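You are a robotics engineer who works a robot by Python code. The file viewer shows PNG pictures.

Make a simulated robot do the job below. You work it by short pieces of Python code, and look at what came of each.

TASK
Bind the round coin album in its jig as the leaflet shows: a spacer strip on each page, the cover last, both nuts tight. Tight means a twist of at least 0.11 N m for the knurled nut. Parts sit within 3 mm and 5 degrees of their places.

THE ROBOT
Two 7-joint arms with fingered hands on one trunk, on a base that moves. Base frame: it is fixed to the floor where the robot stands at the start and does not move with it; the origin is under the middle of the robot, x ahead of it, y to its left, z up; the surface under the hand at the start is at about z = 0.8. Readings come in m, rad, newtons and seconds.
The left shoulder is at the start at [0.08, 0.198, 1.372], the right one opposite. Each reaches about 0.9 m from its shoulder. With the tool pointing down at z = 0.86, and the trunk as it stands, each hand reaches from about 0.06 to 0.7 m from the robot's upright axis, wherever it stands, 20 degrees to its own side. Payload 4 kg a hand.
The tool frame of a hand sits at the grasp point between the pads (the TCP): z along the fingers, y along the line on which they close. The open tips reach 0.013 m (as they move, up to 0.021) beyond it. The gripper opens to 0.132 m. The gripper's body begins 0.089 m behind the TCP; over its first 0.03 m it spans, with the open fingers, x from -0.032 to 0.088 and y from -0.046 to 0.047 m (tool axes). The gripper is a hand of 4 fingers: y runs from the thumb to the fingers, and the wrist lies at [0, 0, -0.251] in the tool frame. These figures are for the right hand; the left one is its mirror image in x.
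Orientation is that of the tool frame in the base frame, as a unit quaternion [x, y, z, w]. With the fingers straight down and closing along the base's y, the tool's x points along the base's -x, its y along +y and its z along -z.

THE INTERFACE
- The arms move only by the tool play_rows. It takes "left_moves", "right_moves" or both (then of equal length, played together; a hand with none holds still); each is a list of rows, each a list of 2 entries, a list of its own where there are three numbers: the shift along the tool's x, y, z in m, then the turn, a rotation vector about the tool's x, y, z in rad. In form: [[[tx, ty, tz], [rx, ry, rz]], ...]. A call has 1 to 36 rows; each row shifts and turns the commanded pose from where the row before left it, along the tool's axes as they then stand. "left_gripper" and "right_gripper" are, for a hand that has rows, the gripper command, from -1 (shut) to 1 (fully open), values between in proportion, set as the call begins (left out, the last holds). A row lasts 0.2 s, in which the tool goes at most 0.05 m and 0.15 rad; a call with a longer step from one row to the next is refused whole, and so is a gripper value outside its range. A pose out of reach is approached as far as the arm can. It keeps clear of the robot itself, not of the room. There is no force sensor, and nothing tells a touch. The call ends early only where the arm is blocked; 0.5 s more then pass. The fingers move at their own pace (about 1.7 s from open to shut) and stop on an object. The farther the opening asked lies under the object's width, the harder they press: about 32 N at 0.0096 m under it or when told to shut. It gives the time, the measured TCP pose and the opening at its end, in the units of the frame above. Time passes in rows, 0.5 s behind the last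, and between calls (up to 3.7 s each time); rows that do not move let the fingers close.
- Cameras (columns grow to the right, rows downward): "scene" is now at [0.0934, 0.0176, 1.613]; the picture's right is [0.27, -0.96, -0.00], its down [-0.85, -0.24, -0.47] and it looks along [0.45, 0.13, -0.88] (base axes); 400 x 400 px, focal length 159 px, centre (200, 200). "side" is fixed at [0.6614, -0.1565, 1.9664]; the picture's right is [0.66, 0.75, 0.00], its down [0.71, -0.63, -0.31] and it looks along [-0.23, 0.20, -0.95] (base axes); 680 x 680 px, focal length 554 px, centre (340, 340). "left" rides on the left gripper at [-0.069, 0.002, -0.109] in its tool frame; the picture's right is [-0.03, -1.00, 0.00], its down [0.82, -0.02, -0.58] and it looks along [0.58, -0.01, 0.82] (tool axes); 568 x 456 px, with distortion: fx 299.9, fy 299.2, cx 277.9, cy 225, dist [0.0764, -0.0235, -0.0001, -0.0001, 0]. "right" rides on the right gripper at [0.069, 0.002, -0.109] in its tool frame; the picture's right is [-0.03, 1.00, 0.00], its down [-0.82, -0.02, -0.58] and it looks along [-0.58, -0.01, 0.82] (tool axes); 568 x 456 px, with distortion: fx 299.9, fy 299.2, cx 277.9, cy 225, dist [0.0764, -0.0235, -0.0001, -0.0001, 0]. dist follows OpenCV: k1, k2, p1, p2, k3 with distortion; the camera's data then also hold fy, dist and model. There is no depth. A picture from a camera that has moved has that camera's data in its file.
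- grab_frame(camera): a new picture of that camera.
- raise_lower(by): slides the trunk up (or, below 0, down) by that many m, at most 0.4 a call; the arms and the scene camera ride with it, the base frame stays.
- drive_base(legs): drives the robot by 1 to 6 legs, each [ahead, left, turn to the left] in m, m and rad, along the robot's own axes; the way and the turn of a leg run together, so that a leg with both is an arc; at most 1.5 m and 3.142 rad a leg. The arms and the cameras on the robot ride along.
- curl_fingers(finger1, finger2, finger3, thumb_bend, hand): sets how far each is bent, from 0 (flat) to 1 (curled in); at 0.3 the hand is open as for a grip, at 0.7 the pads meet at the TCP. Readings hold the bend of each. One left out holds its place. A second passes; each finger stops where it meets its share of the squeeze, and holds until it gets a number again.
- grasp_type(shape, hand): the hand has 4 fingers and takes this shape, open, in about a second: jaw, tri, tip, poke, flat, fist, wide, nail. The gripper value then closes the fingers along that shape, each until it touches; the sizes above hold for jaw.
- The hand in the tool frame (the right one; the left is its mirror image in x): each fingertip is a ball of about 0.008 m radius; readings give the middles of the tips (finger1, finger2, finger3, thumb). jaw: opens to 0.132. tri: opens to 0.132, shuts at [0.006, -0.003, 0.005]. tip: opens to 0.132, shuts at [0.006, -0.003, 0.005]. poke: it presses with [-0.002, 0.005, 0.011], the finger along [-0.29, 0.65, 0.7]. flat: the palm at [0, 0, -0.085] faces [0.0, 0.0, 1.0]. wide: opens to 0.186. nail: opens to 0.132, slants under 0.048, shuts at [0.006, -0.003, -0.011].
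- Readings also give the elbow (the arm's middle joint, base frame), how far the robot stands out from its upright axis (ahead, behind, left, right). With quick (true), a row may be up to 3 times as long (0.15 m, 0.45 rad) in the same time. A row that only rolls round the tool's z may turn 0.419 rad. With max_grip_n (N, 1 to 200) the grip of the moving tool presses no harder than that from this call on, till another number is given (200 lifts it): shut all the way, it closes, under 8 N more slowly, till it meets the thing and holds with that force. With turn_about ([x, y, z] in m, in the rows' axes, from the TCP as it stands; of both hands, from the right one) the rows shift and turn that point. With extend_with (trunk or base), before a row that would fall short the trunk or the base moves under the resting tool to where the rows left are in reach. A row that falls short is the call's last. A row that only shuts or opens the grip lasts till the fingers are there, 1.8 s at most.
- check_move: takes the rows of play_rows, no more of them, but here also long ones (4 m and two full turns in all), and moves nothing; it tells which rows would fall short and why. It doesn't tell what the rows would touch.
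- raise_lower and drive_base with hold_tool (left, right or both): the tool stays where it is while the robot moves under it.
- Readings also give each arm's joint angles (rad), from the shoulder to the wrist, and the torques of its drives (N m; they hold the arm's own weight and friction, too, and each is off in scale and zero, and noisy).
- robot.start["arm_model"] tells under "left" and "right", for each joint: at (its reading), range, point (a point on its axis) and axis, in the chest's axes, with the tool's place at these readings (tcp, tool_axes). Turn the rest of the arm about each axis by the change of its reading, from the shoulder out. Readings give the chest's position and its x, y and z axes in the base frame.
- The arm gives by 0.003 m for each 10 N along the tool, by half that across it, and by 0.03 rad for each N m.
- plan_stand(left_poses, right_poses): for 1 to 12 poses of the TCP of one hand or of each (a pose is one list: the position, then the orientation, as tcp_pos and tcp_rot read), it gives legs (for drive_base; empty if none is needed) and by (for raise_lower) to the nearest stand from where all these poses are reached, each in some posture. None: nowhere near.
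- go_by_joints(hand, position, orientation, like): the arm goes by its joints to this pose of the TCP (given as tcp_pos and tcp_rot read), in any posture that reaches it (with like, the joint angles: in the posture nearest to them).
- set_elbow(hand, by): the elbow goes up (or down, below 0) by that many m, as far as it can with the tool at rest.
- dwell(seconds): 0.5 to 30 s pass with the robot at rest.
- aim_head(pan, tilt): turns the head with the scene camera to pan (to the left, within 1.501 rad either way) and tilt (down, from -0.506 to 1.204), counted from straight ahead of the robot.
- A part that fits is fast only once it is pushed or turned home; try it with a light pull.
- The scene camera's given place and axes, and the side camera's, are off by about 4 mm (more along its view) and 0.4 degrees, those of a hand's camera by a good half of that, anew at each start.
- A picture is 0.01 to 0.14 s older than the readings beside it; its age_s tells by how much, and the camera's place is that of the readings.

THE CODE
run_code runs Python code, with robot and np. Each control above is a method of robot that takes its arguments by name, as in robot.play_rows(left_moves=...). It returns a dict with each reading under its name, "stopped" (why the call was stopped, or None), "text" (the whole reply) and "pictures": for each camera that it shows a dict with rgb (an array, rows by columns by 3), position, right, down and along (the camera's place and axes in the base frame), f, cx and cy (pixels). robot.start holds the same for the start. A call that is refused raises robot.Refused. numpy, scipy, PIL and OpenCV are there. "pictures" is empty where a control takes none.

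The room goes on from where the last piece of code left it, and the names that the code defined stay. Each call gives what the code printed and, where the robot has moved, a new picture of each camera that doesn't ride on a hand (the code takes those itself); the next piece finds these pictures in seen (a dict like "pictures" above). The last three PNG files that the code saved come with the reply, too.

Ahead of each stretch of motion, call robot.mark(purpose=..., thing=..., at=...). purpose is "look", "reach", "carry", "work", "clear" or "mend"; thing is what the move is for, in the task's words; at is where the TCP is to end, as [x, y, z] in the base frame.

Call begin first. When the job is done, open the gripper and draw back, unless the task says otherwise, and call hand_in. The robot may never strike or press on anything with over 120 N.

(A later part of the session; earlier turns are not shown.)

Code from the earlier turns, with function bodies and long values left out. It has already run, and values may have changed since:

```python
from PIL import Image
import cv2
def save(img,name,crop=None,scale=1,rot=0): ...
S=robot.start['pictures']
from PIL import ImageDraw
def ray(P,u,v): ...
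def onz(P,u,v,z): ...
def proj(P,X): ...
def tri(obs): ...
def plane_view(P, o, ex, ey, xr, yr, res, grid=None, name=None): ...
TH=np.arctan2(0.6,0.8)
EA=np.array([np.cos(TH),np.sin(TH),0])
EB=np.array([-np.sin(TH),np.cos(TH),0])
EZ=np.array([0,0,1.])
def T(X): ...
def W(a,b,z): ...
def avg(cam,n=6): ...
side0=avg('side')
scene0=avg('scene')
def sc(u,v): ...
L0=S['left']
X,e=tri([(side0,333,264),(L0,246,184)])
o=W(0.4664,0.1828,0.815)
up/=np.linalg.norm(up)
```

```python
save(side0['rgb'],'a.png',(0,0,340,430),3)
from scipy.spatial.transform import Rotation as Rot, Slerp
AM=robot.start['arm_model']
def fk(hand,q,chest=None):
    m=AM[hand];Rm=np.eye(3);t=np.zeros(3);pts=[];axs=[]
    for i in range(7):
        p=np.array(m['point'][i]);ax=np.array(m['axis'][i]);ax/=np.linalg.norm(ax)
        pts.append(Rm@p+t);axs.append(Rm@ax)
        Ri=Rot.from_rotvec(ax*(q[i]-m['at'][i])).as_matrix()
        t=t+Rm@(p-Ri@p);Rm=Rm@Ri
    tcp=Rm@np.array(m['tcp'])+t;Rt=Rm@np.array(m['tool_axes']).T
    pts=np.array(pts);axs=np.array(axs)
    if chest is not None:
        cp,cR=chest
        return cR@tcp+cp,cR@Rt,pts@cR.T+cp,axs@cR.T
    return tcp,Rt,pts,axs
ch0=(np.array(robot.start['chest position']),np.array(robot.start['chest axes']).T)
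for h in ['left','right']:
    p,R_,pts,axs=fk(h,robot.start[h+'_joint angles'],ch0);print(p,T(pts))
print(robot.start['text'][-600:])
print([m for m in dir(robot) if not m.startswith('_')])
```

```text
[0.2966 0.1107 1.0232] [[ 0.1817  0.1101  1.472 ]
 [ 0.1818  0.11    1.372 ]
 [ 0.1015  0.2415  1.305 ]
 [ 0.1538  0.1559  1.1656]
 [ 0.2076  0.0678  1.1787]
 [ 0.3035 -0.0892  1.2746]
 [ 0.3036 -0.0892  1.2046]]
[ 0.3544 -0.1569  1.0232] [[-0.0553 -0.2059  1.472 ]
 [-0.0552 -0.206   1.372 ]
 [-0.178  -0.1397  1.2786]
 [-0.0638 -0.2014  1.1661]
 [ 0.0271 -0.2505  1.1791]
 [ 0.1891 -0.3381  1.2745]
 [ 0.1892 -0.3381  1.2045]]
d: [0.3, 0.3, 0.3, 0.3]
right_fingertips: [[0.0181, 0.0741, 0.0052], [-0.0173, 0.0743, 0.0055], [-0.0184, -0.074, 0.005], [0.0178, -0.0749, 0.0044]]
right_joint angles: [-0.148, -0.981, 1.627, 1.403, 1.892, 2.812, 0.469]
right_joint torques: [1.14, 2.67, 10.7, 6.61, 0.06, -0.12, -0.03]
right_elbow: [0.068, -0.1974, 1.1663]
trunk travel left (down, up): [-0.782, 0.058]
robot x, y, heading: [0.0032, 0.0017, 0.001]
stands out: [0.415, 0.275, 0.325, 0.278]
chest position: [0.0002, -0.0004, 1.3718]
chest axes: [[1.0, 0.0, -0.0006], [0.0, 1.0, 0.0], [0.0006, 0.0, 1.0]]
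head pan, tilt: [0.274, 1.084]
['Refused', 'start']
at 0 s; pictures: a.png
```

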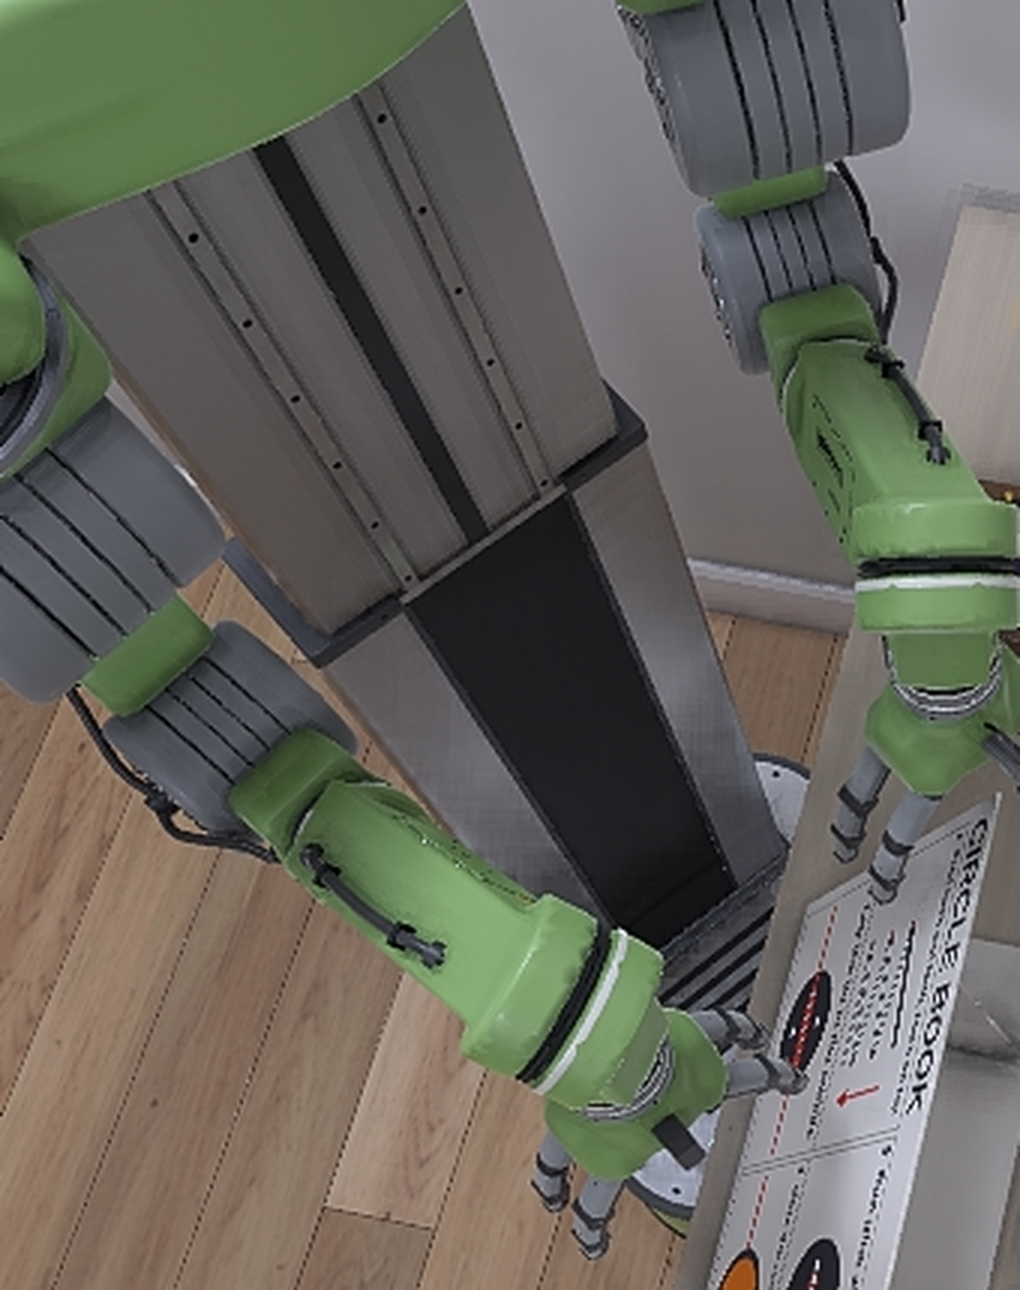

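```python
from scipy.optimize import least_squares
def sym(p1,p2):
    f=lambda v: np.r_[proj(side0,[v[0],v[1],v[2]])-np.array(p1)/3,proj(side0,[v[0],-v[1],v[2]])-np.array(p2)/3]
    r=least_squares(f,[0,0.1,1.0]);return r.x,r.fun
print(sym((647,432),(320,665)))
print(sym((467,3),(20,240)))
# table height from album leaflet's foot etc.
save(side0['rgb'],'a.png',(320,150,400,240),12)
save(side0['rgb'],'b.png',(440,400,480,440),16)
save(side0['rgb'],'c.png',(255,580,295,620),16)
```

```text
(array([-0.0312,  0.13  ,  1.0412]), array([ 0.1882,  0.2668, -0.179 , -0.2538]))
(array([-0.0543,  0.1186,  1.3598]), array([-3.0203, -4.8865,  2.8364,  4.589 ]))
at 0 s; pictures: a.png, b.png, c.png
```

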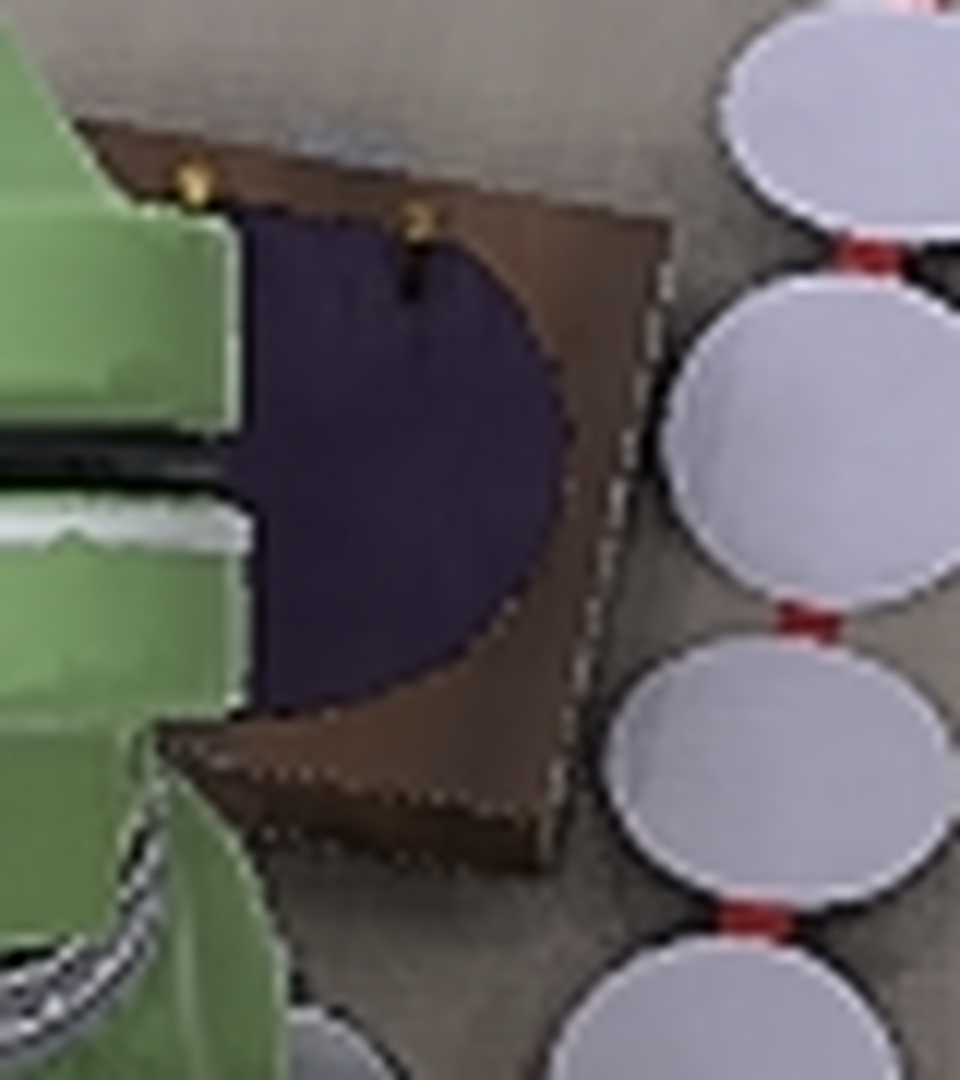

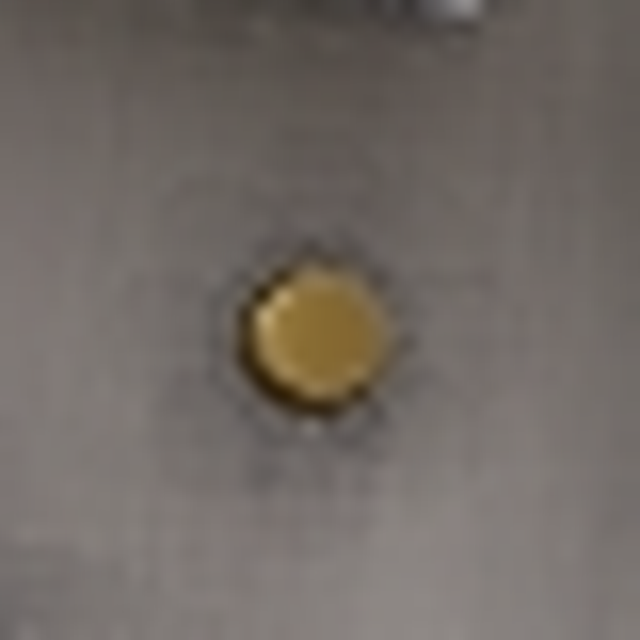

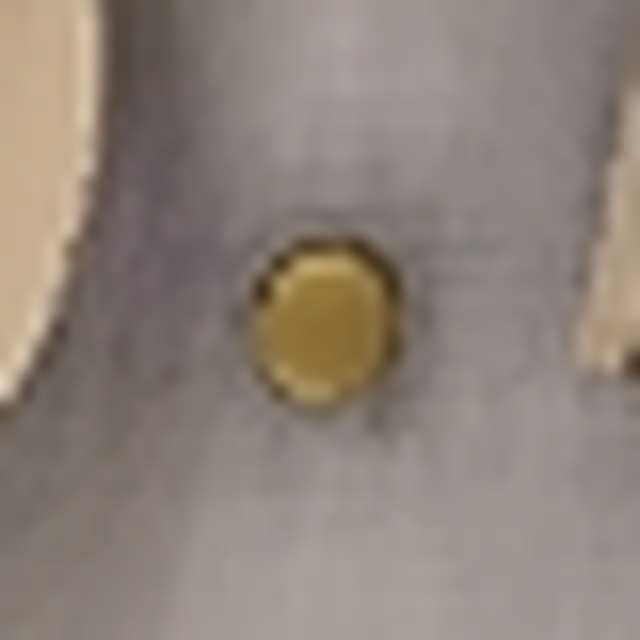

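```python
def sp(u,v): return (320+u/12-.5,150+v/12-.5)
print('jig corner tri',[ (T(x),e) for x,e in [tri([(side0,*sp(545,872)),(L0,80+190/7-.5,160+168/7-.5)])]])
for z in (0.80,0.82,0.83,0.84):
    print(z,[ (n,T(onz(side0,*sp(*uv),z))[:2]) for n,uv in dict(postbase=(407,290),cornerFL=(670,220),cornerFR=(548,822),bottomFR=(545,872),pageR=(270,720),pageFar=(572,440)).items()])
for z in (0.85,0.86): print(z,T(onz(side0,*sp(420,220),z)),T(onz(side0,*sp(195,185),z)))
def lp(u,v): return (80+u/7-.5,160+v/7-.5)
for z in (0.80,0.81,0.82,0.83,0.84): print(z,T(onz(L0,*lp(708,607),z)),T(onz(L0,*lp(675,687),z)),T(onz(L0,*lp(190,168),z)))
# discs of circle book for table height
print(tri([(side0,374.5,273.5),(L0,127,63.5)]))
print(tri([(side0,352.5,317),(L0,242.5,10.5)]))
print(tri([(side0,377.2,258.2),(L0,104,93)]))
```

```text
jig corner tri [(array([0.3463, 0.1711, 0.7624]), [array([-4.16, -0.88]), array([-6.71, -6.01])])]
0.8 [('postbase', array([0.3067, 0.2753])), ('cornerFL', array([0.3563, 0.3025])), ('cornerFR', array([0.3577, 0.1602])), ('bottomFR', array([0.3592, 0.149 ])), ('pageR', array([0.299 , 0.1718])), ('pageFar', array([0.3462, 0.2473]))]
0.82 [('postbase', array([0.3089, 0.2617])), ('cornerFL', array([0.3576, 0.2884])), ('cornerFR', array([0.359 , 0.1485])), ('bottomFR', array([0.3605, 0.1375])), ('pageR', array([0.3014, 0.1599])), ('pageFar', array([0.3477, 0.2341]))]
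0.83 [('postbase', array([0.31  , 0.2548])), ('cornerFL', array([0.3583, 0.2813])), ('cornerFR', array([0.3597, 0.1426])), ('bottomFR', array([0.3612, 0.1318])), ('pageR', array([0.3025, 0.1539])), ('pageFar', array([0.3485, 0.2275]))]
0.84 [('postbase', array([0.3111, 0.248 ])), ('cornerFL', array([0.359 , 0.2742])), ('cornerFR', array([0.3604, 0.1368])), ('bottomFR', array([0.3618, 0.126 ])), ('pageR', array([0.3037, 0.148 ])), ('pageFar', array([0.3493, 0.2209]))]
0.85 [0.3116 0.2574 0.85  ] [0.2667 0.2565 0.85  ]
0.86 [0.3127 0.2504 0.86  ] [0.2682 0.2495 0.86  ]
0.8 [0.2172 0.1416 0.8   ] [0.2058 0.1628 0.8   ] [0.3382 0.1411 0.8   ]
0.81 [0.2215 0.1335 0.81  ] [0.2105 0.1541 0.81  ] [0.3388 0.133  0.81  ]
0.82 [0.2257 0.1253 0.82  ] [0.2151 0.1453 0.82  ] [0.3395 0.1249 0.82  ]
0.83 [0.23   0.1172 0.83  ] [0.2197 0.1365 0.83  ] [0.3401 0.1168 0.83  ]
0.84 [0.2343 0.1091 0.84  ] [0.2243 0.1277 0.84  ] [0.3408 0.1086 0.84  ]
(array([0.3171, 0.2529, 0.8148]), [array([-0.47,  1.28]), array([-3.01,  1.55])])
(array([0.3629, 0.1427, 0.8279]), [array([-0.94,  0.16]), array([-2.25, -1.96])])
(array([0.2825, 0.2982, 0.7808]), [array([0.12, 0.98]), array([-1.04,  1.87])])
at 0 s; pictures: none, as the robot has not moved
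```

```python
import time
LIM={h:np.array(AM[h]['range']) for h in AM}
_P={h:np.array(AM[h]['point']) for h in AM};_A={h:np.array(AM[h]['axis'])/np.linalg.norm(AM[h]['axis'],axis=1,keepdims=True) for h in AM}
def rodr(ax,t):
    K=np.array([[0,-ax[2],ax[1]],[ax[2],0,-ax[0]],[-ax[1],ax[0],0]]);return np.eye(3)+np.sin(t)*K+(1-np.cos(t))*K@K
def ortho(M):
    u,s,vt=np.linalg.svd(M);return u@vt
_RT={h:ortho(np.array(AM[h]['tool_axes']).T) for h in AM}
def fk(hand,q,chest):
    cp,cR=chest;m=AM[hand];Rm=cR.copy();t=cp.copy();pts=np.zeros((7,3));axs=np.zeros((7,3))
    for i in range(7):
        p=_P[hand][i];ax=_A[hand][i]
        pts[i]=Rm@p+t;axs[i]=Rm@ax
        Ri=rodr(ax,q[i]-m['at'][i]);t=t+Rm@(p-Ri@p);Rm=Rm@Ri
    return Rm@np.array(m['tcp'])+t,Rm@_RT[hand],pts,axs
def ik(hand,p,R_,q0,chest,it=60,lam=1e-4):
    q=np.array(q0,float);lo=LIM[hand][:,0]+.02;hi=LIM[hand][:,1]-.02
    for k in range(it):
        t,Rt,pts,axs=fk(hand,q,chest)
        e=np.r_[p-t,0.3*Rot.from_matrix(R_@Rt.T).as_rotvec()]
        if np.linalg.norm(e)<2e-4: break
        J=np.vstack([np.cross(axs,t-pts).T,0.3*axs.T]);w=np.ones(7)
        for _ in range(3):
            Jw=J*w;dq=w*(Jw.T@np.linalg.solve(Jw@Jw.T+lam*np.eye(6),e))
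            bad=((q>=hi-1e-6)&(dq>0))|((q<=lo+1e-6)&(dq<0))
            if not bad.any(): break
            w[bad]=0
        dq*=min(1,0.3/max(1e-9,np.abs(dq).max()));q=np.clip(q+dq,lo,hi)
    return q,np.linalg.norm(e)
def chest_at(a,b,hd,z=1.372): return (W(a,b,z),Rot.from_euler('z',TH+hd).as_matrix())
# obstacles in table coords
ZT=0.808
def d_slab(X,p0,p1,b0,b1):
    p0=np.array(p0);p1=np.array(p1);v=p1-p0;Y=X[:,[0,2]]
    t=np.clip((Y-p0)@v/(v@v),0,1);d=np.linalg.norm(Y-p0-t[:,None]*v,axis=1)
    db=np.maximum(0,np.maximum(b0-X[:,1],X[:,1]-b1));return np.hypot(d,db)
def obst(X):
    return dict(circ=d_slab(X,(0.187,0.81),(0.337,1.077),-0.515,-0.098),alb=d_slab(X,(0.466,0.815),(0.618,1.078),-0.235,0.185),
      car=d_slab(X,(0.494,0.815),(0.645,1.078),-1.08,-0.657),wall=0.695-X[:,0],wallL=0.575-X[:,1],table=np.hypot(np.maximum(X[:,2]-ZT,0),np.maximum(0.16-X[:,0],0)))
def hand_spheres(hand,p,R_):
    sx=1 if hand=='right' else -1
    L=[([0,0,-0.251],.047),([0,0,-0.21],.042),([0,0,-0.17],.04),([0,0,-0.135],.042),([0,0,-0.1],.052),([sx*0.072,0,-0.112],.024),([sx*0.045,0,-0.135],.018),([0,0,-0.06],.042)]
    return [p+R_@np.array(c) for c,r in L],[r for c,r in L]
def clear(hand,q,chest):
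    p,R_,pts,axs=fk(hand,q,chest);C,r=hand_spheres(hand,p,R_)
    for t in np.linspace(0,1,8): C.append(pts[3]+(pts[5]-pts[3])*t);r.append(0.066 if t==0 else 0.05)
    for t in (0,.5): C.append(pts[2]+(pts[3]-pts[2])*t);r.append(0.075 if t==0 else 0.05)
    o=obst(T(np.array(C)));r=np.array(r)
    o['table'][7]+=0.03
    k=min(o,key=lambda k:(o[k]-r).min());return (o[k]-r).min(),k,int((o[k]-r).argmin())
def frame(z,y):
    z=np.array(z,float);z/=np.linalg.norm(z);y=np.array(y,float);y=y-z*(y@z);y/=np.linalg.norm(y)
    return np.column_stack([np.cross(y,z),y,z])
def R_pick(phi,s):  # phi>0: hand leans toward the robot
    return frame(np.sin(phi)*EA-np.cos(phi)*EZ,s*EB)
def R_place(th,psi,s): # th: spine down; psi>0: hand yawed toward the robot; s=+1: y up
    n=np.cos(th)*EZ+np.sin(th)*EB;d=np.cos(th)*EB-np.sin(th)*EZ
    return frame(np.cos(psi)*d+np.sin(psi)*EA,s*n)
rng=np.random.default_rng(0)
def sols(hand,p,R_,chest,n=12):
    out=[]
    for i in range(n):
        q0=rng.uniform(LIM[hand][:,0]*.9,LIM[hand][:,1]*.9);q0[0]=rng.uniform(-.8,.8)
        q,e=ik(hand,p,R_,q0,chest)
        if e<1e-3: out.append((clear(hand,q,chest),q))
    return sorted(out,key=lambda t:-t[0][0])
d2r=np.pi/180
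t0=time.time()
for st in [(0.0,-0.05,0),(0.05,0,0),(0.0,0.05,0),(0.03,-0.05,-0.3),(0,0,-TH)]:
  for zc in (1.372,1.425):
    ch=chest_at(*st,zc);res=[]
    for nm,p,R_ in [('pg',W(0.56,-0.41,0.925),R_pick(-10*d2r,1)),('sp1',W(0.56,-0.49,0.85),R_pick(15*d2r,1)),('sp4',W(0.56,-0.58,0.85),R_pick(15*d2r,1)),
        ('plp',W(0.289,0.175,0.88),R_place(28*d2r,10*d2r,1)),('pls',W(0.289,0.245,0.86),R_place(30*d2r,15*d2r,1))]:
        s=sols('right',p,R_,ch,8);res.append((nm,(round(s[0][0][0],3),)+s[0][0][1:] if s else None))
    print(st,zc,res)
print(time.time()-t0)
```

```text
(0.0, -0.05, 0) 1.372 [('pg', (np.float64(0.041), 'wall', 15)), ('sp1', (np.float64(-0.035), 'circ', 11)), ('sp4', (np.float64(0.012), 'circ', 11)), ('plp', (np.float64(0.018), 'circ', 15)), ('pls', (np.float64(0.048), 'table', 4))]
(0.0, -0.05, 0) 1.425 [('pg', (np.float64(0.041), 'wall', 15)), ('sp1', (np.float64(0.007), 'circ', 11)), ('sp4', (np.float64(0.023), 'circ', 11)), ('plp', (np.float64(0.018), 'circ', 15)), ('pls', (np.float64(0.048), 'table', 4))]
(0.05, 0, 0) 1.372 [('pg', (np.float64(0.041), 'wall', 15)), ('sp1', (np.float64(-0.0), 'circ', 11)), ('sp4', (np.float64(0.031), 'car', 4)), ('plp', (np.float64(0.018), 'circ', 15)), ('pls', (np.float64(0.048), 'table', 4))]
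(0.05, 0, 0) 1.425 [('pg', (np.float64(0.041), 'wall', 15)), ('sp1', (np.float64(0.018), 'circ', 11)), ('sp4', None), ('plp', (np.float64(0.018), 'circ', 15)), ('pls', (np.float64(0.048), 'table', 4))]
(0.0, 0.05, 0) 1.372 [('pg', (np.float64(0.041), 'wall', 15)), ('sp1', (np.float64(0.018), 'circ', 11)), ('sp4', None), ('plp', (np.float64(0.018), 'circ', 15)), ('pls', (np.float64(0.048), 'table', 4))]
(0.0, 0.05, 0) 1.425 [('pg', (np.float64(0.042), 'wall', 15)), ('sp1', (np.float64(0.056), 'circ', 12)), ('sp4', None), ('plp', (np.float64(0.018), 'circ', 15)), ('pls', (np.float64(0.048), 'table', 4))]
(0.03, -0.05, -0.3) 1.372 [('pg', (np.float64(0.039), 'circ', 8)), ('sp1', (np.float64(0.026), 'circ', 11)), ('sp4', (np.float64(0.031), 'car', 4)), ('plp', (np.float64(0.018), 'circ', 15)), ('pls', (np.float64(0.048), 'table', 4))]
(0.03, -0.05, -0.3) 1.425 [('pg', (np.float64(0.042), 'wall', 15)), ('sp1', (np.float64(0.043), 'circ', 12)), ('sp4', (np.float64(0.031), 'car', 4)), ('plp', (np.float64(0.018), 'circ', 15)), ('pls', (np.float64(0.048), 'table', 4))]
(0, 0, np.float64(-0.6435011087932844)) 1.372 [('pg', None), ('sp1', None), ('sp4', None), ('plp', (np.float64(0.018), 'circ', 15)), ('pls', (np.float64(0.048), 'table', 4))]
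(0, 0, np.float64(-0.6435011087932844)) 1.425 [('pg', None), ('sp1', None), ('sp4', None), ('plp', (np.float64(0.018), 'circ', 15)), ('pls', (np.float64(0.048), 'table', 4))]
3.4167211055755615
at 0 s; pictures: none, as the robot has not moved
```

```python
qR0=np.array(robot.start['right_joint angles']);qL0=np.array(robot.start['left_joint angles'])
def sols(hand,p,R_,chest,n=12,pos6=True):
    out=[]
    for i in range(n):
        q0=rng.uniform(LIM[hand][:,0]*.9,LIM[hand][:,1]*.9);q0[0]=rng.uniform(-.8,.8);q0[5]=abs(q0[5])
        q,e=ik(hand,p,R_,q0,chest)
        if e<1e-3 and (q[5]>0 or not pos6): out.append((clear(hand,q,chest),q))
    return sorted(out,key=lambda t:-t[0][0])
CAMT={'left':np.array([-0.069,0.002,-0.109]),'right':np.array([0.069,0.002,-0.109])}
def R_obs(t): # left tool: down, leaning t toward +b, camera on the -b side (tool x toward +b)
    z=np.sin(t)*EB-np.cos(t)*EZ;x=np.cos(t)*EB+np.sin(t)*EZ;return np.column_stack([x,np.cross(z,x),z])
Ro=R_obs(25*d2r);po=W(0.289,0.27,0.995)-Ro@CAMT['left']
for st in [(0.03,-0.05,-0.3),(0.05,-0.02,-0.2),(0.02,-0.03,-0.15)]:
    ch=chest_at(*st,1.425);print(st)
    for nm,h,p,R_ in [('cover','right',W(0.56,-0.35,0.925),R_pick(-10*d2r,1)),('pg','right',W(0.56,-0.46,0.925),R_pick(-10*d2r,1)),('sp1','right',W(0.56,-0.49,0.85),R_pick(15*d2r,1)),('sp4','right',W(0.56,-0.58,0.85),R_pick(15*d2r,1)),
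        ('plp','right',W(0.289,0.175,0.88),R_place(28*d2r,10*d2r,-1)),('pls','right',W(0.289,0.245,0.86),R_place(30*d2r,15*d2r,1)),
        ('nut1','right',W(0.643,-0.276,0.82),frame(0.3*EA+0.2*EB-EZ,EB)),('nut2','right',W(0.342,-0.69,0.82),frame(-EZ,EB)),('post','right',W(0.29,0.255,0.86),frame(-EZ,-EA)),('obs','left',po,Ro)]:
        s=sols(h,p,R_,ch,14)
        print('  ',nm,len(s),[ (round(float(x[0][0]),3),x[0][1],x[0][2],np.round(x[1],2)) for x in (s[:1]+s[-1:])])
```

```text
(0.03, -0.05, -0.3)
   cover 4 [(0.042, 'wall', 15, array([-0.14,  0.84, -0.18,  0.92,  2.34,  2.19,  0.64])), (0.041, 'wall', 15, array([-0.14,  0.86, -0.2 ,  0.93,  2.34,  2.19,  0.64]))]
   pg 3 [(0.042, 'wall', 15, array([0.04, 0.97, 0.  , 0.41, 2.48, 1.88, 0.64])), (0.041, 'wall', 15, array([ 0.04,  1.12, -0.33,  0.61,  2.47,  1.91,  0.62]))]
   sp1 5 [(0.0, 'circ', 11, array([ 0.17,  0.73, -0.39,  1.15,  2.83,  1.5 ,  0.64])), (-0.001, 'circ', 11, array([ 0.17,  0.64, -0.23,  1.09,  2.83,  1.5 ,  0.64]))]
   sp4 0 []
   plp 3 [(0.018, 'circ', 15, array([-1.14, -0.  , -0.2 ,  1.6 , -2.36,  0.68, -1.4 ])), (0.018, 'circ', 15, array([-1.14,  0.11, -0.43,  1.7 , -2.35,  0.68, -1.41]))]
   pls 4 [(0.048, 'table', 4, array([-1.33, -0.2 ,  0.67,  0.72, -2.23,  0.29,  1.83])), (0.048, 'table', 4, array([-1.33,  0.27, -0.39,  1.44, -2.56,  0.39,  2.13]))]
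   nut1 0 []
   nut2 4 [(0.06, 'table', 4, array([0.67, 0.61, 0.45, 0.07, 2.77, 1.32, 0.23])), (0.056, 'circ', 12, array([ 0.67,  0.79, -0.29,  0.84,  2.67,  1.6 ,  0.13]))]
   post 0 []
   obs 8 [(0.156, 'table', 4, array([ 1.21, -0.6 ,  0.33,  2.09,  2.33,  1.76,  1.67])), (0.156, 'table', 4, array([ 1.21, -0.64,  0.4 ,  2.04,  2.34,  1.75,  1.68]))]
(0.05, -0.02, -0.2)
   cover 4 [(0.042, 'wall', 15, array([0.03, 0.5 , 0.26, 0.9 , 2.25, 2.32, 0.48])), (0.031, 'circ', 8, array([ 0.03,  0.66, -0.11,  1.15,  2.2 ,  2.39,  0.43]))]
   pg 3 [(0.042, 'wall', 15, array([0.22, 0.67, 0.59, 0.09, 2.5 , 1.82, 0.59])), (0.041, 'wall', 15, array([ 0.22,  0.85, -0.18,  0.91,  2.32,  2.16,  0.39]))]
   sp1 7 [(0.0, 'circ', 11, array([0.37, 0.33, 0.29, 0.88, 2.84, 1.52, 0.53])), (-0.008, 'circ', 11, array([ 0.37,  0.59, -0.27,  1.23,  2.82,  1.58,  0.51]))]
   sp4 0 []
   plp 6 [(0.018, 'circ', 15, array([-1.07, -0.26,  0.02,  1.61, -2.35,  0.64, -1.39])), (0.018, 'circ', 15, array([-1.07, -0.36,  0.21,  1.5 , -2.32,  0.63, -1.41]))]
   pls 8 [(0.048, 'table', 4, array([-1.3 ,  0.06, -0.29,  1.57, -2.73,  0.37,  2.34])), (0.048, 'table', 4, array([-1.3 ,  0.12, -0.4 ,  1.62, -2.72,  0.36,  2.33]))]
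   nut1 0 []
   nut2 3 [(0.055, 'circ', 12, array([0.87, 0.64, 0.27, 0.3 , 2.73, 1.42, 0.1 ])), (0.048, 'circ', 12, array([ 0.87,  0.7 , -0.01,  0.61,  2.69,  1.54,  0.05]))]
   post 6 [(0.1, 'table', 4, array([-1.38,  0.56,  0.13,  0.78,  2.59,  1.78,  0.62])), (0.1, 'table', 4, array([-1.38,  0.66, -0.1 ,  0.93,  2.58,  1.81,  0.61]))]
   obs 7 [(0.156, 'table', 4, array([ 0.96, -1.04,  0.85,  1.83,  2.35,  1.6 ,  1.93])), (0.156, 'table', 4, array([ 0.96, -0.44, -0.18,  2.43,  2.26,  1.82,  1.78]))]
(0.02, -0.03, -0.15)
   cover 5 [(0.042, 'wall', 15, array([0.06, 0.5 , 0.73, 0.18, 2.48, 1.93, 0.74])), (0.041, 'wall', 15, array([0.06, 0.64, 0.1 , 0.89, 2.29, 2.26, 0.54]))]
   pg 8 [(0.042, 'wall', 15, array([0.24, 0.8 , 0.35, 0.21, 2.49, 1.84, 0.6 ])), (0.041, 'wall', 15, array([ 0.24,  1.45, -0.43,  0.05,  2.65,  1.47,  0.78]))]
   sp1 4 [(0.001, 'circ', 11, array([0.39, 0.44, 0.15, 0.9 , 2.84, 1.5 , 0.57])), (-0.003, 'circ', 11, array([ 0.39,  0.64, -0.29,  1.16,  2.83,  1.54,  0.56]))]
   sp4 0 []
   plp 8 [(0.018, 'circ', 15, array([-0.98, -0.08, -0.25,  1.71, -2.35,  0.68, -1.42])), (0.018, 'circ', 15, array([-0.98, -0.27,  0.15,  1.49, -2.33,  0.67, -1.44]))]
   pls 4 [(0.048, 'table', 4, array([-1.2 , -0.08,  0.1 ,  1.31, -2.61,  0.38,  2.19])), (0.048, 'table', 4, array([-1.2 , -0.4 ,  1.25,  0.11, -1.16,  0.25,  0.77]))]
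   nut1 0 []
   nut2 5 [(0.054, 'circ', 12, array([0.88, 0.7 , 0.05, 0.51, 2.71, 1.5 , 0.11])), (0.052, 'circ', 12, array([ 0.88,  0.85, -0.3 ,  0.73,  2.69,  1.53,  0.09]))]
   post 4 [(0.1, 'table', 4, array([-1.3 ,  0.73, -0.08,  0.79,  2.61,  1.73,  0.62])), (0.1, 'table', 4, array([-1.3 ,  0.71, -0.05,  0.77,  2.61,  1.72,  0.62]))]
   obs 4 [(0.156, 'table', 4, array([ 0.79, -0.38, -0.07,  2.31,  2.17,  1.92,  1.83])), (0.156, 'table', 4, array([ 0.79, -0.26, -0.31,  2.43,  2.17,  1.93,  1.83]))]
at 0 s; pictures: none, as the robot has not moved
```

```python
def sols(hand,p,R_,chest,n=12,s6=-1):
    out=[]
    for i in range(n):
        q0=np.array([rng.uniform(-.8,.8),rng.uniform(-.5,1),rng.uniform(-.3,1.3),rng.uniform(.3,1.8),0.5 if s6<0 else 2.2,s6*1.5,rng.uniform(-2,2)])
        q,e=ik(hand,p,R_,q0,chest)
        if e<1e-3 and q[5]*s6>0: out.append((clear(hand,q,chest),q))
    return sorted(out,key=lambda t:-t[0][0])
def report(st,zc=1.425,full=True):
    ch=chest_at(*st,zc);print(st,'Rsh',T(ch[0]+ch[1]@[0.079,-0.1975,0])[:2],'Lsh',T(ch[0]+ch[1]@[0.079,0.1975,0])[:2])
    row=[]
    for nm,h,p,R_ in [('cover','right',W(0.56,-0.35,0.925),R_pick(-10*d2r,1)),('pg','right',W(0.56,-0.46,0.925),R_pick(-10*d2r,1)),('sp1','right',W(0.56,-0.49,0.85),R_pick(15*d2r,1)),('sp4','right',W(0.56,-0.58,0.85),R_pick(15*d2r,1)),
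        ('plp','right',W(0.289,0.175,0.88),R_place(28*d2r,10*d2r,-1)),('pls','right',W(0.289,0.245,0.86),R_place(30*d2r,15*d2r,1)),
        ('nut1','right',W(0.643,-0.276,0.82),frame(0.35*EA+0.2*EB-EZ,EB)),('nut2','right',W(0.342,-0.69,0.82),frame(-EZ,EB)),('post','right',W(0.29,0.255,0.86),frame(-EZ,-EA))]:
        s=sols(h,p,R_,ch,10)
        if full: print('  ',nm,len(s),[ (round(float(x[0][0]),3),x[0][1],x[0][2],np.round(x[1],2)) for x in (s[:1]+s[-1:])])
        else: row.append((nm,(round(float(s[0][0][0]),3),round(float(s[-1][0][0]),3)) if s else None))
    if not full: print('    ',row)
report((0.05,-0.03,-0.25))
for st in [(0.08,-0.02,-0.25),(0.1,0.0,-0.25),(0.1,-0.02,-0.3),(0.12,0.02,-0.3),(0.06,-0.01,-0.1),(0.04,-0.04,-0.1),(0.1,0.0,-0.1)]:
    report(st,full=False)
```

```text
(0.05, -0.03, -0.25) Rsh [ 0.0777 -0.2409] Lsh [0.1754 0.1418]
   cover 9 [(0.042, 'wall', 15, array([-0.05,  0.43,  0.61,  0.5 ,  0.69, -2.12, -1.05])), (0.038, 'circ', 8, array([-0.05,  0.76, -0.24,  1.16,  0.84, -2.35, -0.91]))]
   pg 8 [(0.042, 'wall', 15, array([ 0.14,  0.81, -0.02,  0.77,  0.66, -2.12, -1.24])), (0.041, 'wall', 15, array([ 0.14,  0.85, -0.12,  0.82,  0.66, -2.13, -1.24]))]
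   sp1 9 [(-0.004, 'circ', 11, array([ 0.29,  0.41,  0.13,  0.98,  0.59, -1.54, -1.68])), (-0.007, 'circ', 11, array([ 0.29,  0.55, -0.18,  1.17,  0.6 , -1.57, -1.67]))]
   sp4 10 [(0.031, 'car', 4, array([ 0.43,  0.69,  0.06,  0.58,  0.56, -1.34, -1.94])), (0.028, 'circ', 11, array([ 0.43,  0.79, -0.18,  0.74,  0.57, -1.37, -1.92]))]
   plp 7 [(0.018, 'circ', 15, array([-1.12, -0.73,  1.4 ,  0.33,  1.76, -0.52,  1.29])), (0.018, 'circ', 15, array([-1.12, -0.03, -0.35,  1.76,  1.11, -0.65,  2.1 ]))]
   pls 10 [(0.048, 'table', 4, array([-1.34, -0.24,  0.46,  1.06,  0.74, -0.31, -0.8 ])), (0.048, 'table', 4, array([-1.33, -0.23,  0.44,  1.07,  0.73, -0.31, -0.8 ]))]
   nut1 9 [(0.026, 'circ', 10, array([-0.08,  0.39,  0.46,  0.4 ,  0.6 , -1.13, -1.6 ])), (-0.001, 'circ', 10, array([-0.08,  0.64, -0.25,  0.97,  0.63, -1.27, -1.51]))]
   nut2 8 [(0.055, 'circ', 12, array([ 0.79,  0.58,  0.3 ,  0.35,  0.42, -1.46, -2.19])), (0.048, 'circ', 12, array([ 0.79,  0.75, -0.19,  0.78,  0.47, -1.59, -2.14]))]
   post 5 [(0.1, 'table', 4, array([-1.42,  0.73, -0.08,  0.79,  0.53, -1.73, -1.44])), (0.1, 'table', 4, array([-1.42,  0.68,  0.03,  0.71,  0.52, -1.71, -1.45]))]
(0.08, -0.02, -0.25) Rsh [ 0.1077 -0.2309] Lsh [0.2054 0.1518]
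     [('cover', (0.041, 0.019)), ('pg', (0.042, 0.041)), ('sp1', (0.008, -0.01)), ('sp4', (0.031, 0.017)), ('plp', (0.018, 0.018)), ('pls', (0.048, 0.048)), ('nut1', (0.017, -0.016)), ('nut2', (0.054, 0.04)), ('post', (0.1, 0.1))]
(0.1, 0.0, -0.25) Rsh [ 0.1277 -0.2109] Lsh [0.2254 0.1718]
     [('cover', (0.041, 0.008)), ('pg', (0.041, 0.032)), ('sp1', (0.026, -0.011)), ('sp4', (0.031, 0.021)), ('plp', (0.018, 0.018)), ('pls', (0.048, 0.048)), ('nut1', (0.003, -0.021)), ('nut2', (0.042, 0.038)), ('post', (0.1, 0.1))]
(0.1, -0.02, -0.3) Rsh [ 0.1171 -0.232 ] Lsh [0.2338 0.1453]
     [('cover', (0.041, 0.011)), ('pg', (0.041, 0.033)), ('sp1', (0.02, -0.015)), ('sp4', (0.019, 0.014)), ('plp', (0.018, 0.018)), ('pls', (0.048, 0.048)), ('nut1', (-0.003, -0.02)), ('nut2', (0.041, 0.037)), ('post', (0.1, 0.1))]
(0.12, 0.02, -0.3) Rsh [ 0.1371 -0.192 ] Lsh [0.2538 0.1853]
     [('cover', (0.042, 0.006)), ('pg', (0.041, 0.033)), ('sp1', (0.016, -0.009)), ('sp4', (0.031, 0.028)), ('plp', (0.018, 0.018)), ('pls', (0.048, 0.048)), ('nut1', (0.013, -0.021)), ('nut2', (0.06, 0.046)), ('post', (0.1, 0.1))]
(0.06, -0.01, -0.1) Rsh [ 0.1189 -0.2144] Lsh [0.1583 0.1786]
     [('cover', (0.042, 0.013)), ('pg', (0.042, 0.039)), ('sp1', (0.021, -0.011)), ('sp4', (0.031, 0.022)), ('plp', (0.018, 0.018)), ('pls', (0.048, 0.048)), ('nut1', (0.015, -0.018)), ('nut2', (0.044, 0.04)), ('post', (0.1, 0.1))]
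(0.04, -0.04, -0.1) Rsh [ 0.0989 -0.2444] Lsh [0.1383 0.1486]
     [('cover', (0.042, 0.021)), ('pg', (0.042, 0.041)), ('sp1', (0.018, -0.014)), ('sp4', (0.031, 0.015)), ('plp', (0.018, 0.018)), ('pls', (0.048, 0.048)), ('nut1', (0.025, -0.014)), ('nut2', (0.05, 0.041)), ('post', (0.1, 0.1))]
(0.1, 0.0, -0.1) Rsh [ 0.1589 -0.2044] Lsh [0.1983 0.1886]
     [('cover', (0.041, -0.003)), ('pg', (0.041, 0.012)), ('sp1', (0.03, -0.018)), ('sp4', (0.031, 0.01)), ('plp', (0.018, 0.017)), ('pls', (0.048, 0.048)), ('nut1', (-0.009, -0.025)), ('nut2', (0.044, 0.028)), ('post', (0.1, 0.087))]
at 0 s; pictures: none, as the robot has not moved
```

```python
from scipy.ndimage import gaussian_filter1d
ST=dict(robot.start)
def upd(r):
    for k,v in r.items():
        if k not in('pictures','text'): ST[k]=v
    return r
def pose(h): return np.array(ST[h+'_tcp_pos'],float),Rot.from_quat(ST[h+'_tcp_rot']).as_matrix()
def chest(): return np.array(ST['chest position'],float),ortho(np.array(ST['chest axes']).T)
def qof(h): return np.array(ST[h+'_joint angles'],float)
CMD={h:pose(h) for h in('left','right')}
def resync(*hs):
    for h in hs or ('left','right'): CMD[h]=pose(h)
def rv(Ra,Rb): return Rot.from_matrix(Ra.T@Rb).as_rotvec()
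def make_path(start,wps,v=0.04,w=0.135,blend=0.8,n=None,ease=True):
    # dense path in "row time", corners rounded, eased at both ends
    P=[start[0]];Q=[Rot.from_matrix(start[1]).as_quat()];dt=0.05
    cur=start
    for wp in wps:
        p,R_=wp[0],wp[1];vv=wp[2] if len(wp)>2 else v
        r=rv(cur[1],R_);dur=max(np.linalg.norm(p-cur[0])/vv,np.linalg.norm(r)/w,dt);m=int(np.ceil(dur/dt))
        for i in range(1,m+1):
            P.append(cur[0]+(p-cur[0])*i/m);q=Rot.from_matrix(cur[1]@Rot.from_rotvec(r*i/m).as_matrix()).as_quat()
            Q.append(q if q@Q[-1]>0 else -q)
        cur=(p,R_)
    X=np.hstack([P,Q])
    if blend>0:
        pad=int(2*blend/dt);X=np.vstack([[X[0]]*pad,X,[X[-1]]*pad]);X0,X1=X[0].copy(),X[-1].copy()
        X=gaussian_filter1d(X,blend/dt,axis=0,mode='nearest',truncate=2.0);X[0]=X0;X[-1]=X1
        cut=int(0.5*blend/dt);X=np.vstack([X0,X[cut+1:len(X)-cut-1],X1])
    N=n or max(1,int(np.ceil((len(X)-1)*dt-1e-6)))
    idx=np.linspace(0,len(X)-1,N+1)[1:]
    Y=np.stack([np.interp(idx,np.arange(len(X)),X[:,k]) for k in range(7)],1)
    return [(y[:3],Rot.from_quat(y[3:]).as_matrix()) for y in Y]
def to_rows(start,path):
    rows=[];cur=start
    for p,R_ in path:
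        rows.append([[float(x) for x in cur[1].T@(p-cur[0])],[float(x) for x in rv(cur[1],R_)]]);cur=(p,R_)
    return rows
def sim(h,path,q=None,ch=None,verbose=True):
    q=qof(h) if q is None else q;ch=ch or chest();worst=(9,);emax=0
    for i,(p,R_) in enumerate(path):
        q,e=ik(h,p,R_,q,ch);c=clear(h,q,ch);emax=max(emax,e)
        if c[0]<worst[0]: worst=c+(i,)
    if verbose: print(h,'rows',len(path),'worst',worst,'ikerr %.4f'%emax,'q',np.round(q,2))
    return q
def show(r=None):
    if r is not None and r.get('stopped'): print('STOPPED',r['stopped'],'|',r['text'][:400])
    for h in('left','right'):
        p,R_=pose(h);print(h,'tab',T(p),'err mm',np.round(1000*T(p-CMD[h][0]),1),'mrad',np.round(1000*rv(CMD[h][1],R_)),'w',ST[h+'_grip_width'],'q',np.round(qof(h),2),'clr',clear(h,qof(h),chest()))
    print('t',ST['time'],'chest',T(chest()[0]))
def play(paths,quiet=False,**kw):
    N=max(len(p) for p in paths.values());r=None
    paths={h:list(p)+[p[-1]]*(N-len(p)) for h,p in paths.items()}
    nc=int(np.ceil(N/36));sz=int(np.ceil(N/nc))
    for k in range(0,N,sz):
        args={h+'_moves':to_rows(CMD[h],p[k:k+sz]) for h,p in paths.items()}
        r=upd(robot.play_rows(**args,**(kw if k==0 else {})))
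        if r['stopped']:
            show(r);resync(*paths.keys());return r
        for h,p in paths.items(): CMD[h]=p[k:k+sz][-1]
    if not quiet: show(r)
    return r
def chk(paths):
    N=max(len(p) for p in paths.values())
    paths={h:list(p)+[p[-1]]*(N-len(p)) for h,p in paths.items()}
    step=int(np.ceil(N/36))
    r=robot.check_move(**{h+'_moves':to_rows(CMD[h],p[::-1][::step][::-1]) for h,p in paths.items()});print(r['text'][:700]);return r
STAND=(0.02,-0.035,-0.1)
ch1=chest_at(*STAND,1.425)
for nm,p,R_ in [('sp1',W(0.56,-0.49,0.85),R_pick(6*d2r,1)),('sp2',W(0.56,-0.52,0.85),R_pick(8*d2r,1)),('sp4',W(0.56,-0.58,0.85),R_pick(15*d2r,1)),('pls0',W(0.289,0.245,0.86),R_place(30*d2r,0,1)),('pls8',W(0.289,0.245,0.86),R_place(30*d2r,8*d2r,1)),('pre',W(0.56,-0.41,1.03),R_pick(-10*d2r,1))]:
    s=sols('right',p,R_,ch1,10);print(nm,[ (round(float(x[0][0]),3),x[0][1],x[0][2],np.round(x[1],2)) for x in (s[:1]+s[-1:])])
chs=(ch0[0]+[0,0,0.055],ch0[1])
for q1 in ([0.0,-0.6,1.2,1.1,0.6,-0.7,-0.9],[0.0,-0.6,1.2,1.1,0.6,-1.0,-0.9],[0.0,-0.7,1.4,1.1,0.6,-0.7,-1.2]):
    q1=np.array(q1);pp=np.array([fk('right',qR0+(q1-qR0)*t,chs)[0] for t in np.linspace(0,1,21)])
    u=pp[-1]-pp[0];tt=np.clip((pp-pp[0])@u/(u@u),0,1);dev=np.linalg.norm(pp-pp[0]-tt[:,None]*u,axis=1).max()
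    print(q1,'dev',dev,'end',T(pp[-1]),'after turn',T(fk('right',q1,ch1)[0]),min(clear('right',qR0+(q1-qR0)*t,chs) for t in np.linspace(0,1,21)),clear('right',q1,ch1))
```

```text
sp1 [(0.04, 'circ', 10, array([ 0.4 ,  0.47,  0.39,  0.53,  0.5 , -1.54, -1.64])), (0.02, 'circ', 10, array([ 0.4 ,  0.72, -0.24,  1.  ,  0.55, -1.65, -1.58]))]
sp2 [(0.048, 'circ', 11, array([ 0.46,  0.52,  0.42,  0.39,  0.49, -1.43, -1.75])), (0.026, 'circ', 10, array([ 0.46,  0.76, -0.25,  0.93,  0.54, -1.58, -1.68]))]
sp4 [(0.031, 'car', 4, array([ 0.59,  0.69,  0.07,  0.57,  0.56, -1.34, -1.94])), (0.028, 'circ', 11, array([ 0.59,  0.82, -0.22,  0.77,  0.57, -1.37, -1.92]))]
pls0 [(0.035, 'circ', 13, array([-1.01, -0.15,  0.45,  0.97,  1.29, -0.75, -1.17])), (0.032, 'circ', 13, array([-1.01,  0.14, -0.19,  1.4 ,  1.22, -0.79, -1.06]))]
pls8 [(0.05, 'table', 4, array([-1.1 , -0.12,  0.24,  1.2 ,  1.03, -0.54, -1.  ])), (0.049, 'circ', 13, array([-1.1 ,  0.13, -0.29,  1.51,  1.  , -0.56, -0.94]))]
pre [(0.042, 'wall', 15, array([ 0.21,  0.51,  0.58,  0.75,  1.06, -2.67, -0.78])), (0.041, 'wall', 15, array([ 0.21,  0.58,  0.39,  0.92,  1.19, -2.81, -0.66]))]
[ 0.  -0.6  1.2  1.1  0.6 -0.7 -0.9] dev 0.31540457560208834 end [ 0.4268 -0.495   1.0713] after turn [ 0.6413 -0.2376  1.0699] (np.float64(-0.021872750453368353), 'circ', 5) (np.float64(-0.005400469904317064), 'alb', 7)
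[ 0.  -0.6  1.2  1.1  0.6 -1.  -0.9] dev 0.3431479608672158 end [ 0.4007 -0.4704  1.0171] after turn [ 0.6063 -0.23    1.0156] (np.float64(-0.04170375399920901), 'circ', 4) (np.float64(-0.00437680324203471), 'alb', 7)
[ 0.  -0.7  1.4  1.1  0.6 -0.7 -1.2] dev 0.3025780688144056 end [ 0.4308 -0.498   1.1479] after turn [ 0.6463 -0.2381  1.1464] (np.float64(0.02714310029942508), 'circ', 5) (np.float64(0.050532674502143556), 'alb', 7)
at 0 s; pictures: none, as the robot has not moved
```

```python
qE=np.array([0.1,-0.95,1.55,1.35,0.55,-0.8,-1.2])
ts=np.linspace(0,1,21)
pp=np.array([fk('right',qR0+(qE-qR0)*t,chs)[0] for t in ts]);print(T(pp)[::2])
for k in (8,9,10):
    u=pp[-1]-pp[k];tt=np.clip((pp[k:]-pp[k])@u/(u@u),0,1);print(k,np.linalg.norm(pp[k:]-pp[k]-tt[:,None]*u,axis=1).max())
print(min(clear('right',qR0+(qE-qR0)*t,chs) for t in ts),T(fk('right',qE,ch1)[0]),clear('right',qE,ch1))
def R_obs(t,yaw=0): # left tool: camera on the robot's side, leaning t forward
    f=np.cos(yaw)*EA+np.sin(yaw)*EB
    z=np.sin(t)*f-np.cos(t)*EZ;x=np.cos(t)*f+np.sin(t)*EZ;return np.column_stack([x,np.cross(z,x),z])
Ro=R_obs(25*d2r);po=W(0.289,0.27,0.995)-Ro@CAMT['left']
for s in sols('left',po,Ro,ch1,6,1): print(s, T(fk('left',s[1],ch1)[2][2:4]))
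# pose before the turn
def before(p,R_):
    M=chs[1]@ch1[1].T;return M@(p-ch1[0])+chs[0],M@R_
pL1,RL1=before(W(0.37,0.25,1.11),R_obs(15*d2r));print(T(pL1))
sL=(CMD['left'][0]+[0,0,0.055],CMD['left'][1])
Rz=lambda a:Rot.from_euler('z',a).as_matrix()
pathL=make_path(sL,[(W(0.33,-0.01,1.085),Rz(0.3)@sL[1]),(W(0.385,0.04,1.10),Rz(1.7)@sL[1]),(pL1,RL1)],w=0.145)
q=sim('left',pathL,qL0,chs)
```

```text
[[ 0.1894 -0.3382  1.0782]
 [ 0.1571 -0.4434  1.0965]
 [ 0.1322 -0.5303  1.1535]
 [ 0.1243 -0.5876  1.2349]
 [ 0.1399 -0.6118  1.3213]
 [ 0.1797 -0.607   1.3921]
 [ 0.2372 -0.5833  1.4309]
 [ 0.2998 -0.5534  1.4283]
 [ 0.3516 -0.5288  1.3849]
 [ 0.3767 -0.5169  1.3107]
 [ 0.3642 -0.5192  1.2228]]
8 0.16329397336883755
9 0.14009628075399927
10 0.11870867379803562
(np.float64(0.1076166507643729), 'circ', 5) [ 0.6002 -0.2906  1.2213] (np.float64(0.11057852141647342), 'wall', 7)
((np.float64(0.14334992127183982), 'alb', 7), array([ 0.7005, -0.4546,  0.1247,  2.1797,  2.8243,  1.7926,  0.435 ])) [[0.0577 0.112  1.2742]
 [0.0411 0.1005 1.1037]]
((np.float64(0.1433305203167927), 'alb', 7), array([ 0.7003, -0.5193,  0.2415,  2.1137,  2.833 ,  1.7742,  0.4406])) [[0.0498 0.1066 1.2793]
 [0.0405 0.1002 1.1079]]
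((np.float64(0.14330613065867165), 'alb', 7), array([ 0.7003, -0.3656, -0.0411,  2.2693,  2.8161,  1.8097,  0.4305])) [[0.069  0.1198 1.2683]
 [0.0417 0.1009 1.0998]]
((np.float64(0.14329510710833882), 'alb', 7), array([ 0.7001, -0.5783,  0.3463,  2.052 ,  2.8423,  1.7537,  0.4462])) [[0.0428 0.1019 1.2845]
 [0.04   0.0998 1.1128]]
((np.float64(0.14329013788192038), 'alb', 7), array([ 0.6999, -0.5794,  0.3484,  2.0507,  2.8423,  1.7534,  0.4464])) [[0.0427 0.1018 1.2846]
 [0.04   0.0998 1.1129]]
[0.4467 0.0626 1.1116]
left rows 26 worst (np.float64(0.024348762732813174), 'circ', 7, 0) ikerr 0.0276 q [ 0.58 -0.92  1.27  1.95  2.    2.84 -0.11]
at 0 s; pictures: none, as the robot has not moved
```

```python
Ro=R_obs(35*d2r,90*d2r);po=W(0.289,0.265,0.995)-Ro@CAMT['left']
for s in sols('left',po,Ro,ch1,3,1): print(s, T(fk('left',s[1],ch1)[2][2:4]))
pL1,RL1=before(W(0.33,0.17,1.10)-Ro@CAMT['left'],Ro);print(T(pL1))
pathL=make_path(sL,[(W(0.335,-0.005,1.07),Rz(0.2)@sL[1]),(W(0.375,0.05,1.06),Rz(1.6)@sL[1]),(W(0.42,0.08,1.055),Rz(3.0)@sL[1]),(pL1,RL1)],w=0.145)
q=sim('left',pathL,qL0,chs)
print(clear('left',q,ch1))
for s in np.linspace(0,1,6):
    c=chest_at(0.02*s,-0.035*s,-TH+(TH-0.1)*s,1.425);print(clear('left',q,c),clear('right',qE,c))
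```

```text
((np.float64(0.1637743177691098), 'table', 5), array([ 0.5726, -0.7308,  0.4888,  2.004 ,  2.0527,  1.772 ,  2.0939])) [[0.0187 0.1027 1.3   ]
 [0.0142 0.1002 1.1284]]
((np.float64(0.1637380031388425), 'table', 5), array([ 0.5726, -0.5785,  0.226 ,  2.16  ,  2.0299,  1.8254,  2.0458])) [[0.0368 0.1119 1.2845]
 [0.0154 0.1009 1.1145]]
((np.float64(0.1637374385116708), 'table', 5), array([ 0.5726, -0.9917,  0.9126,  1.7284,  2.0999,  1.6437,  2.2088])) [[-0.0066  0.0897  1.3332]
 [ 0.0137  0.1     1.163 ]]
[0.4309 0.1178 1.0519]
left rows 38 worst (np.float64(0.02389181852496885), 'circ', 7, 0) ikerr 0.0122 q [ 0.06 -0.62  0.6   2.17  1.16  2.84  1.54]
(np.float64(0.22894261450445327), 'alb', 7)
(np.float64(0.09322408842960336), 'circ', 5) (np.float64(0.10620155799793196), 'circ', 5)
(np.float64(0.12467200323799174), 'circ', 5) (np.float64(0.09037655567851058), 'circ', 5)
(np.float64(0.15529540297547917), 'circ', 5) (np.float64(0.09315159291405795), 'circ', 5)
(np.float64(0.1791769697562459), 'alb', 7) (np.float64(0.10941540099511976), 'circ', 5)
(np.float64(0.201232140678006), 'alb', 7) (np.float64(0.13149918466969052), 'circ', 5)
(np.float64(0.22894261450445327), 'alb', 7) (np.float64(0.11057852141647342), 'wall', 7)
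at 0 s; pictures: none, as the robot has not moved
```

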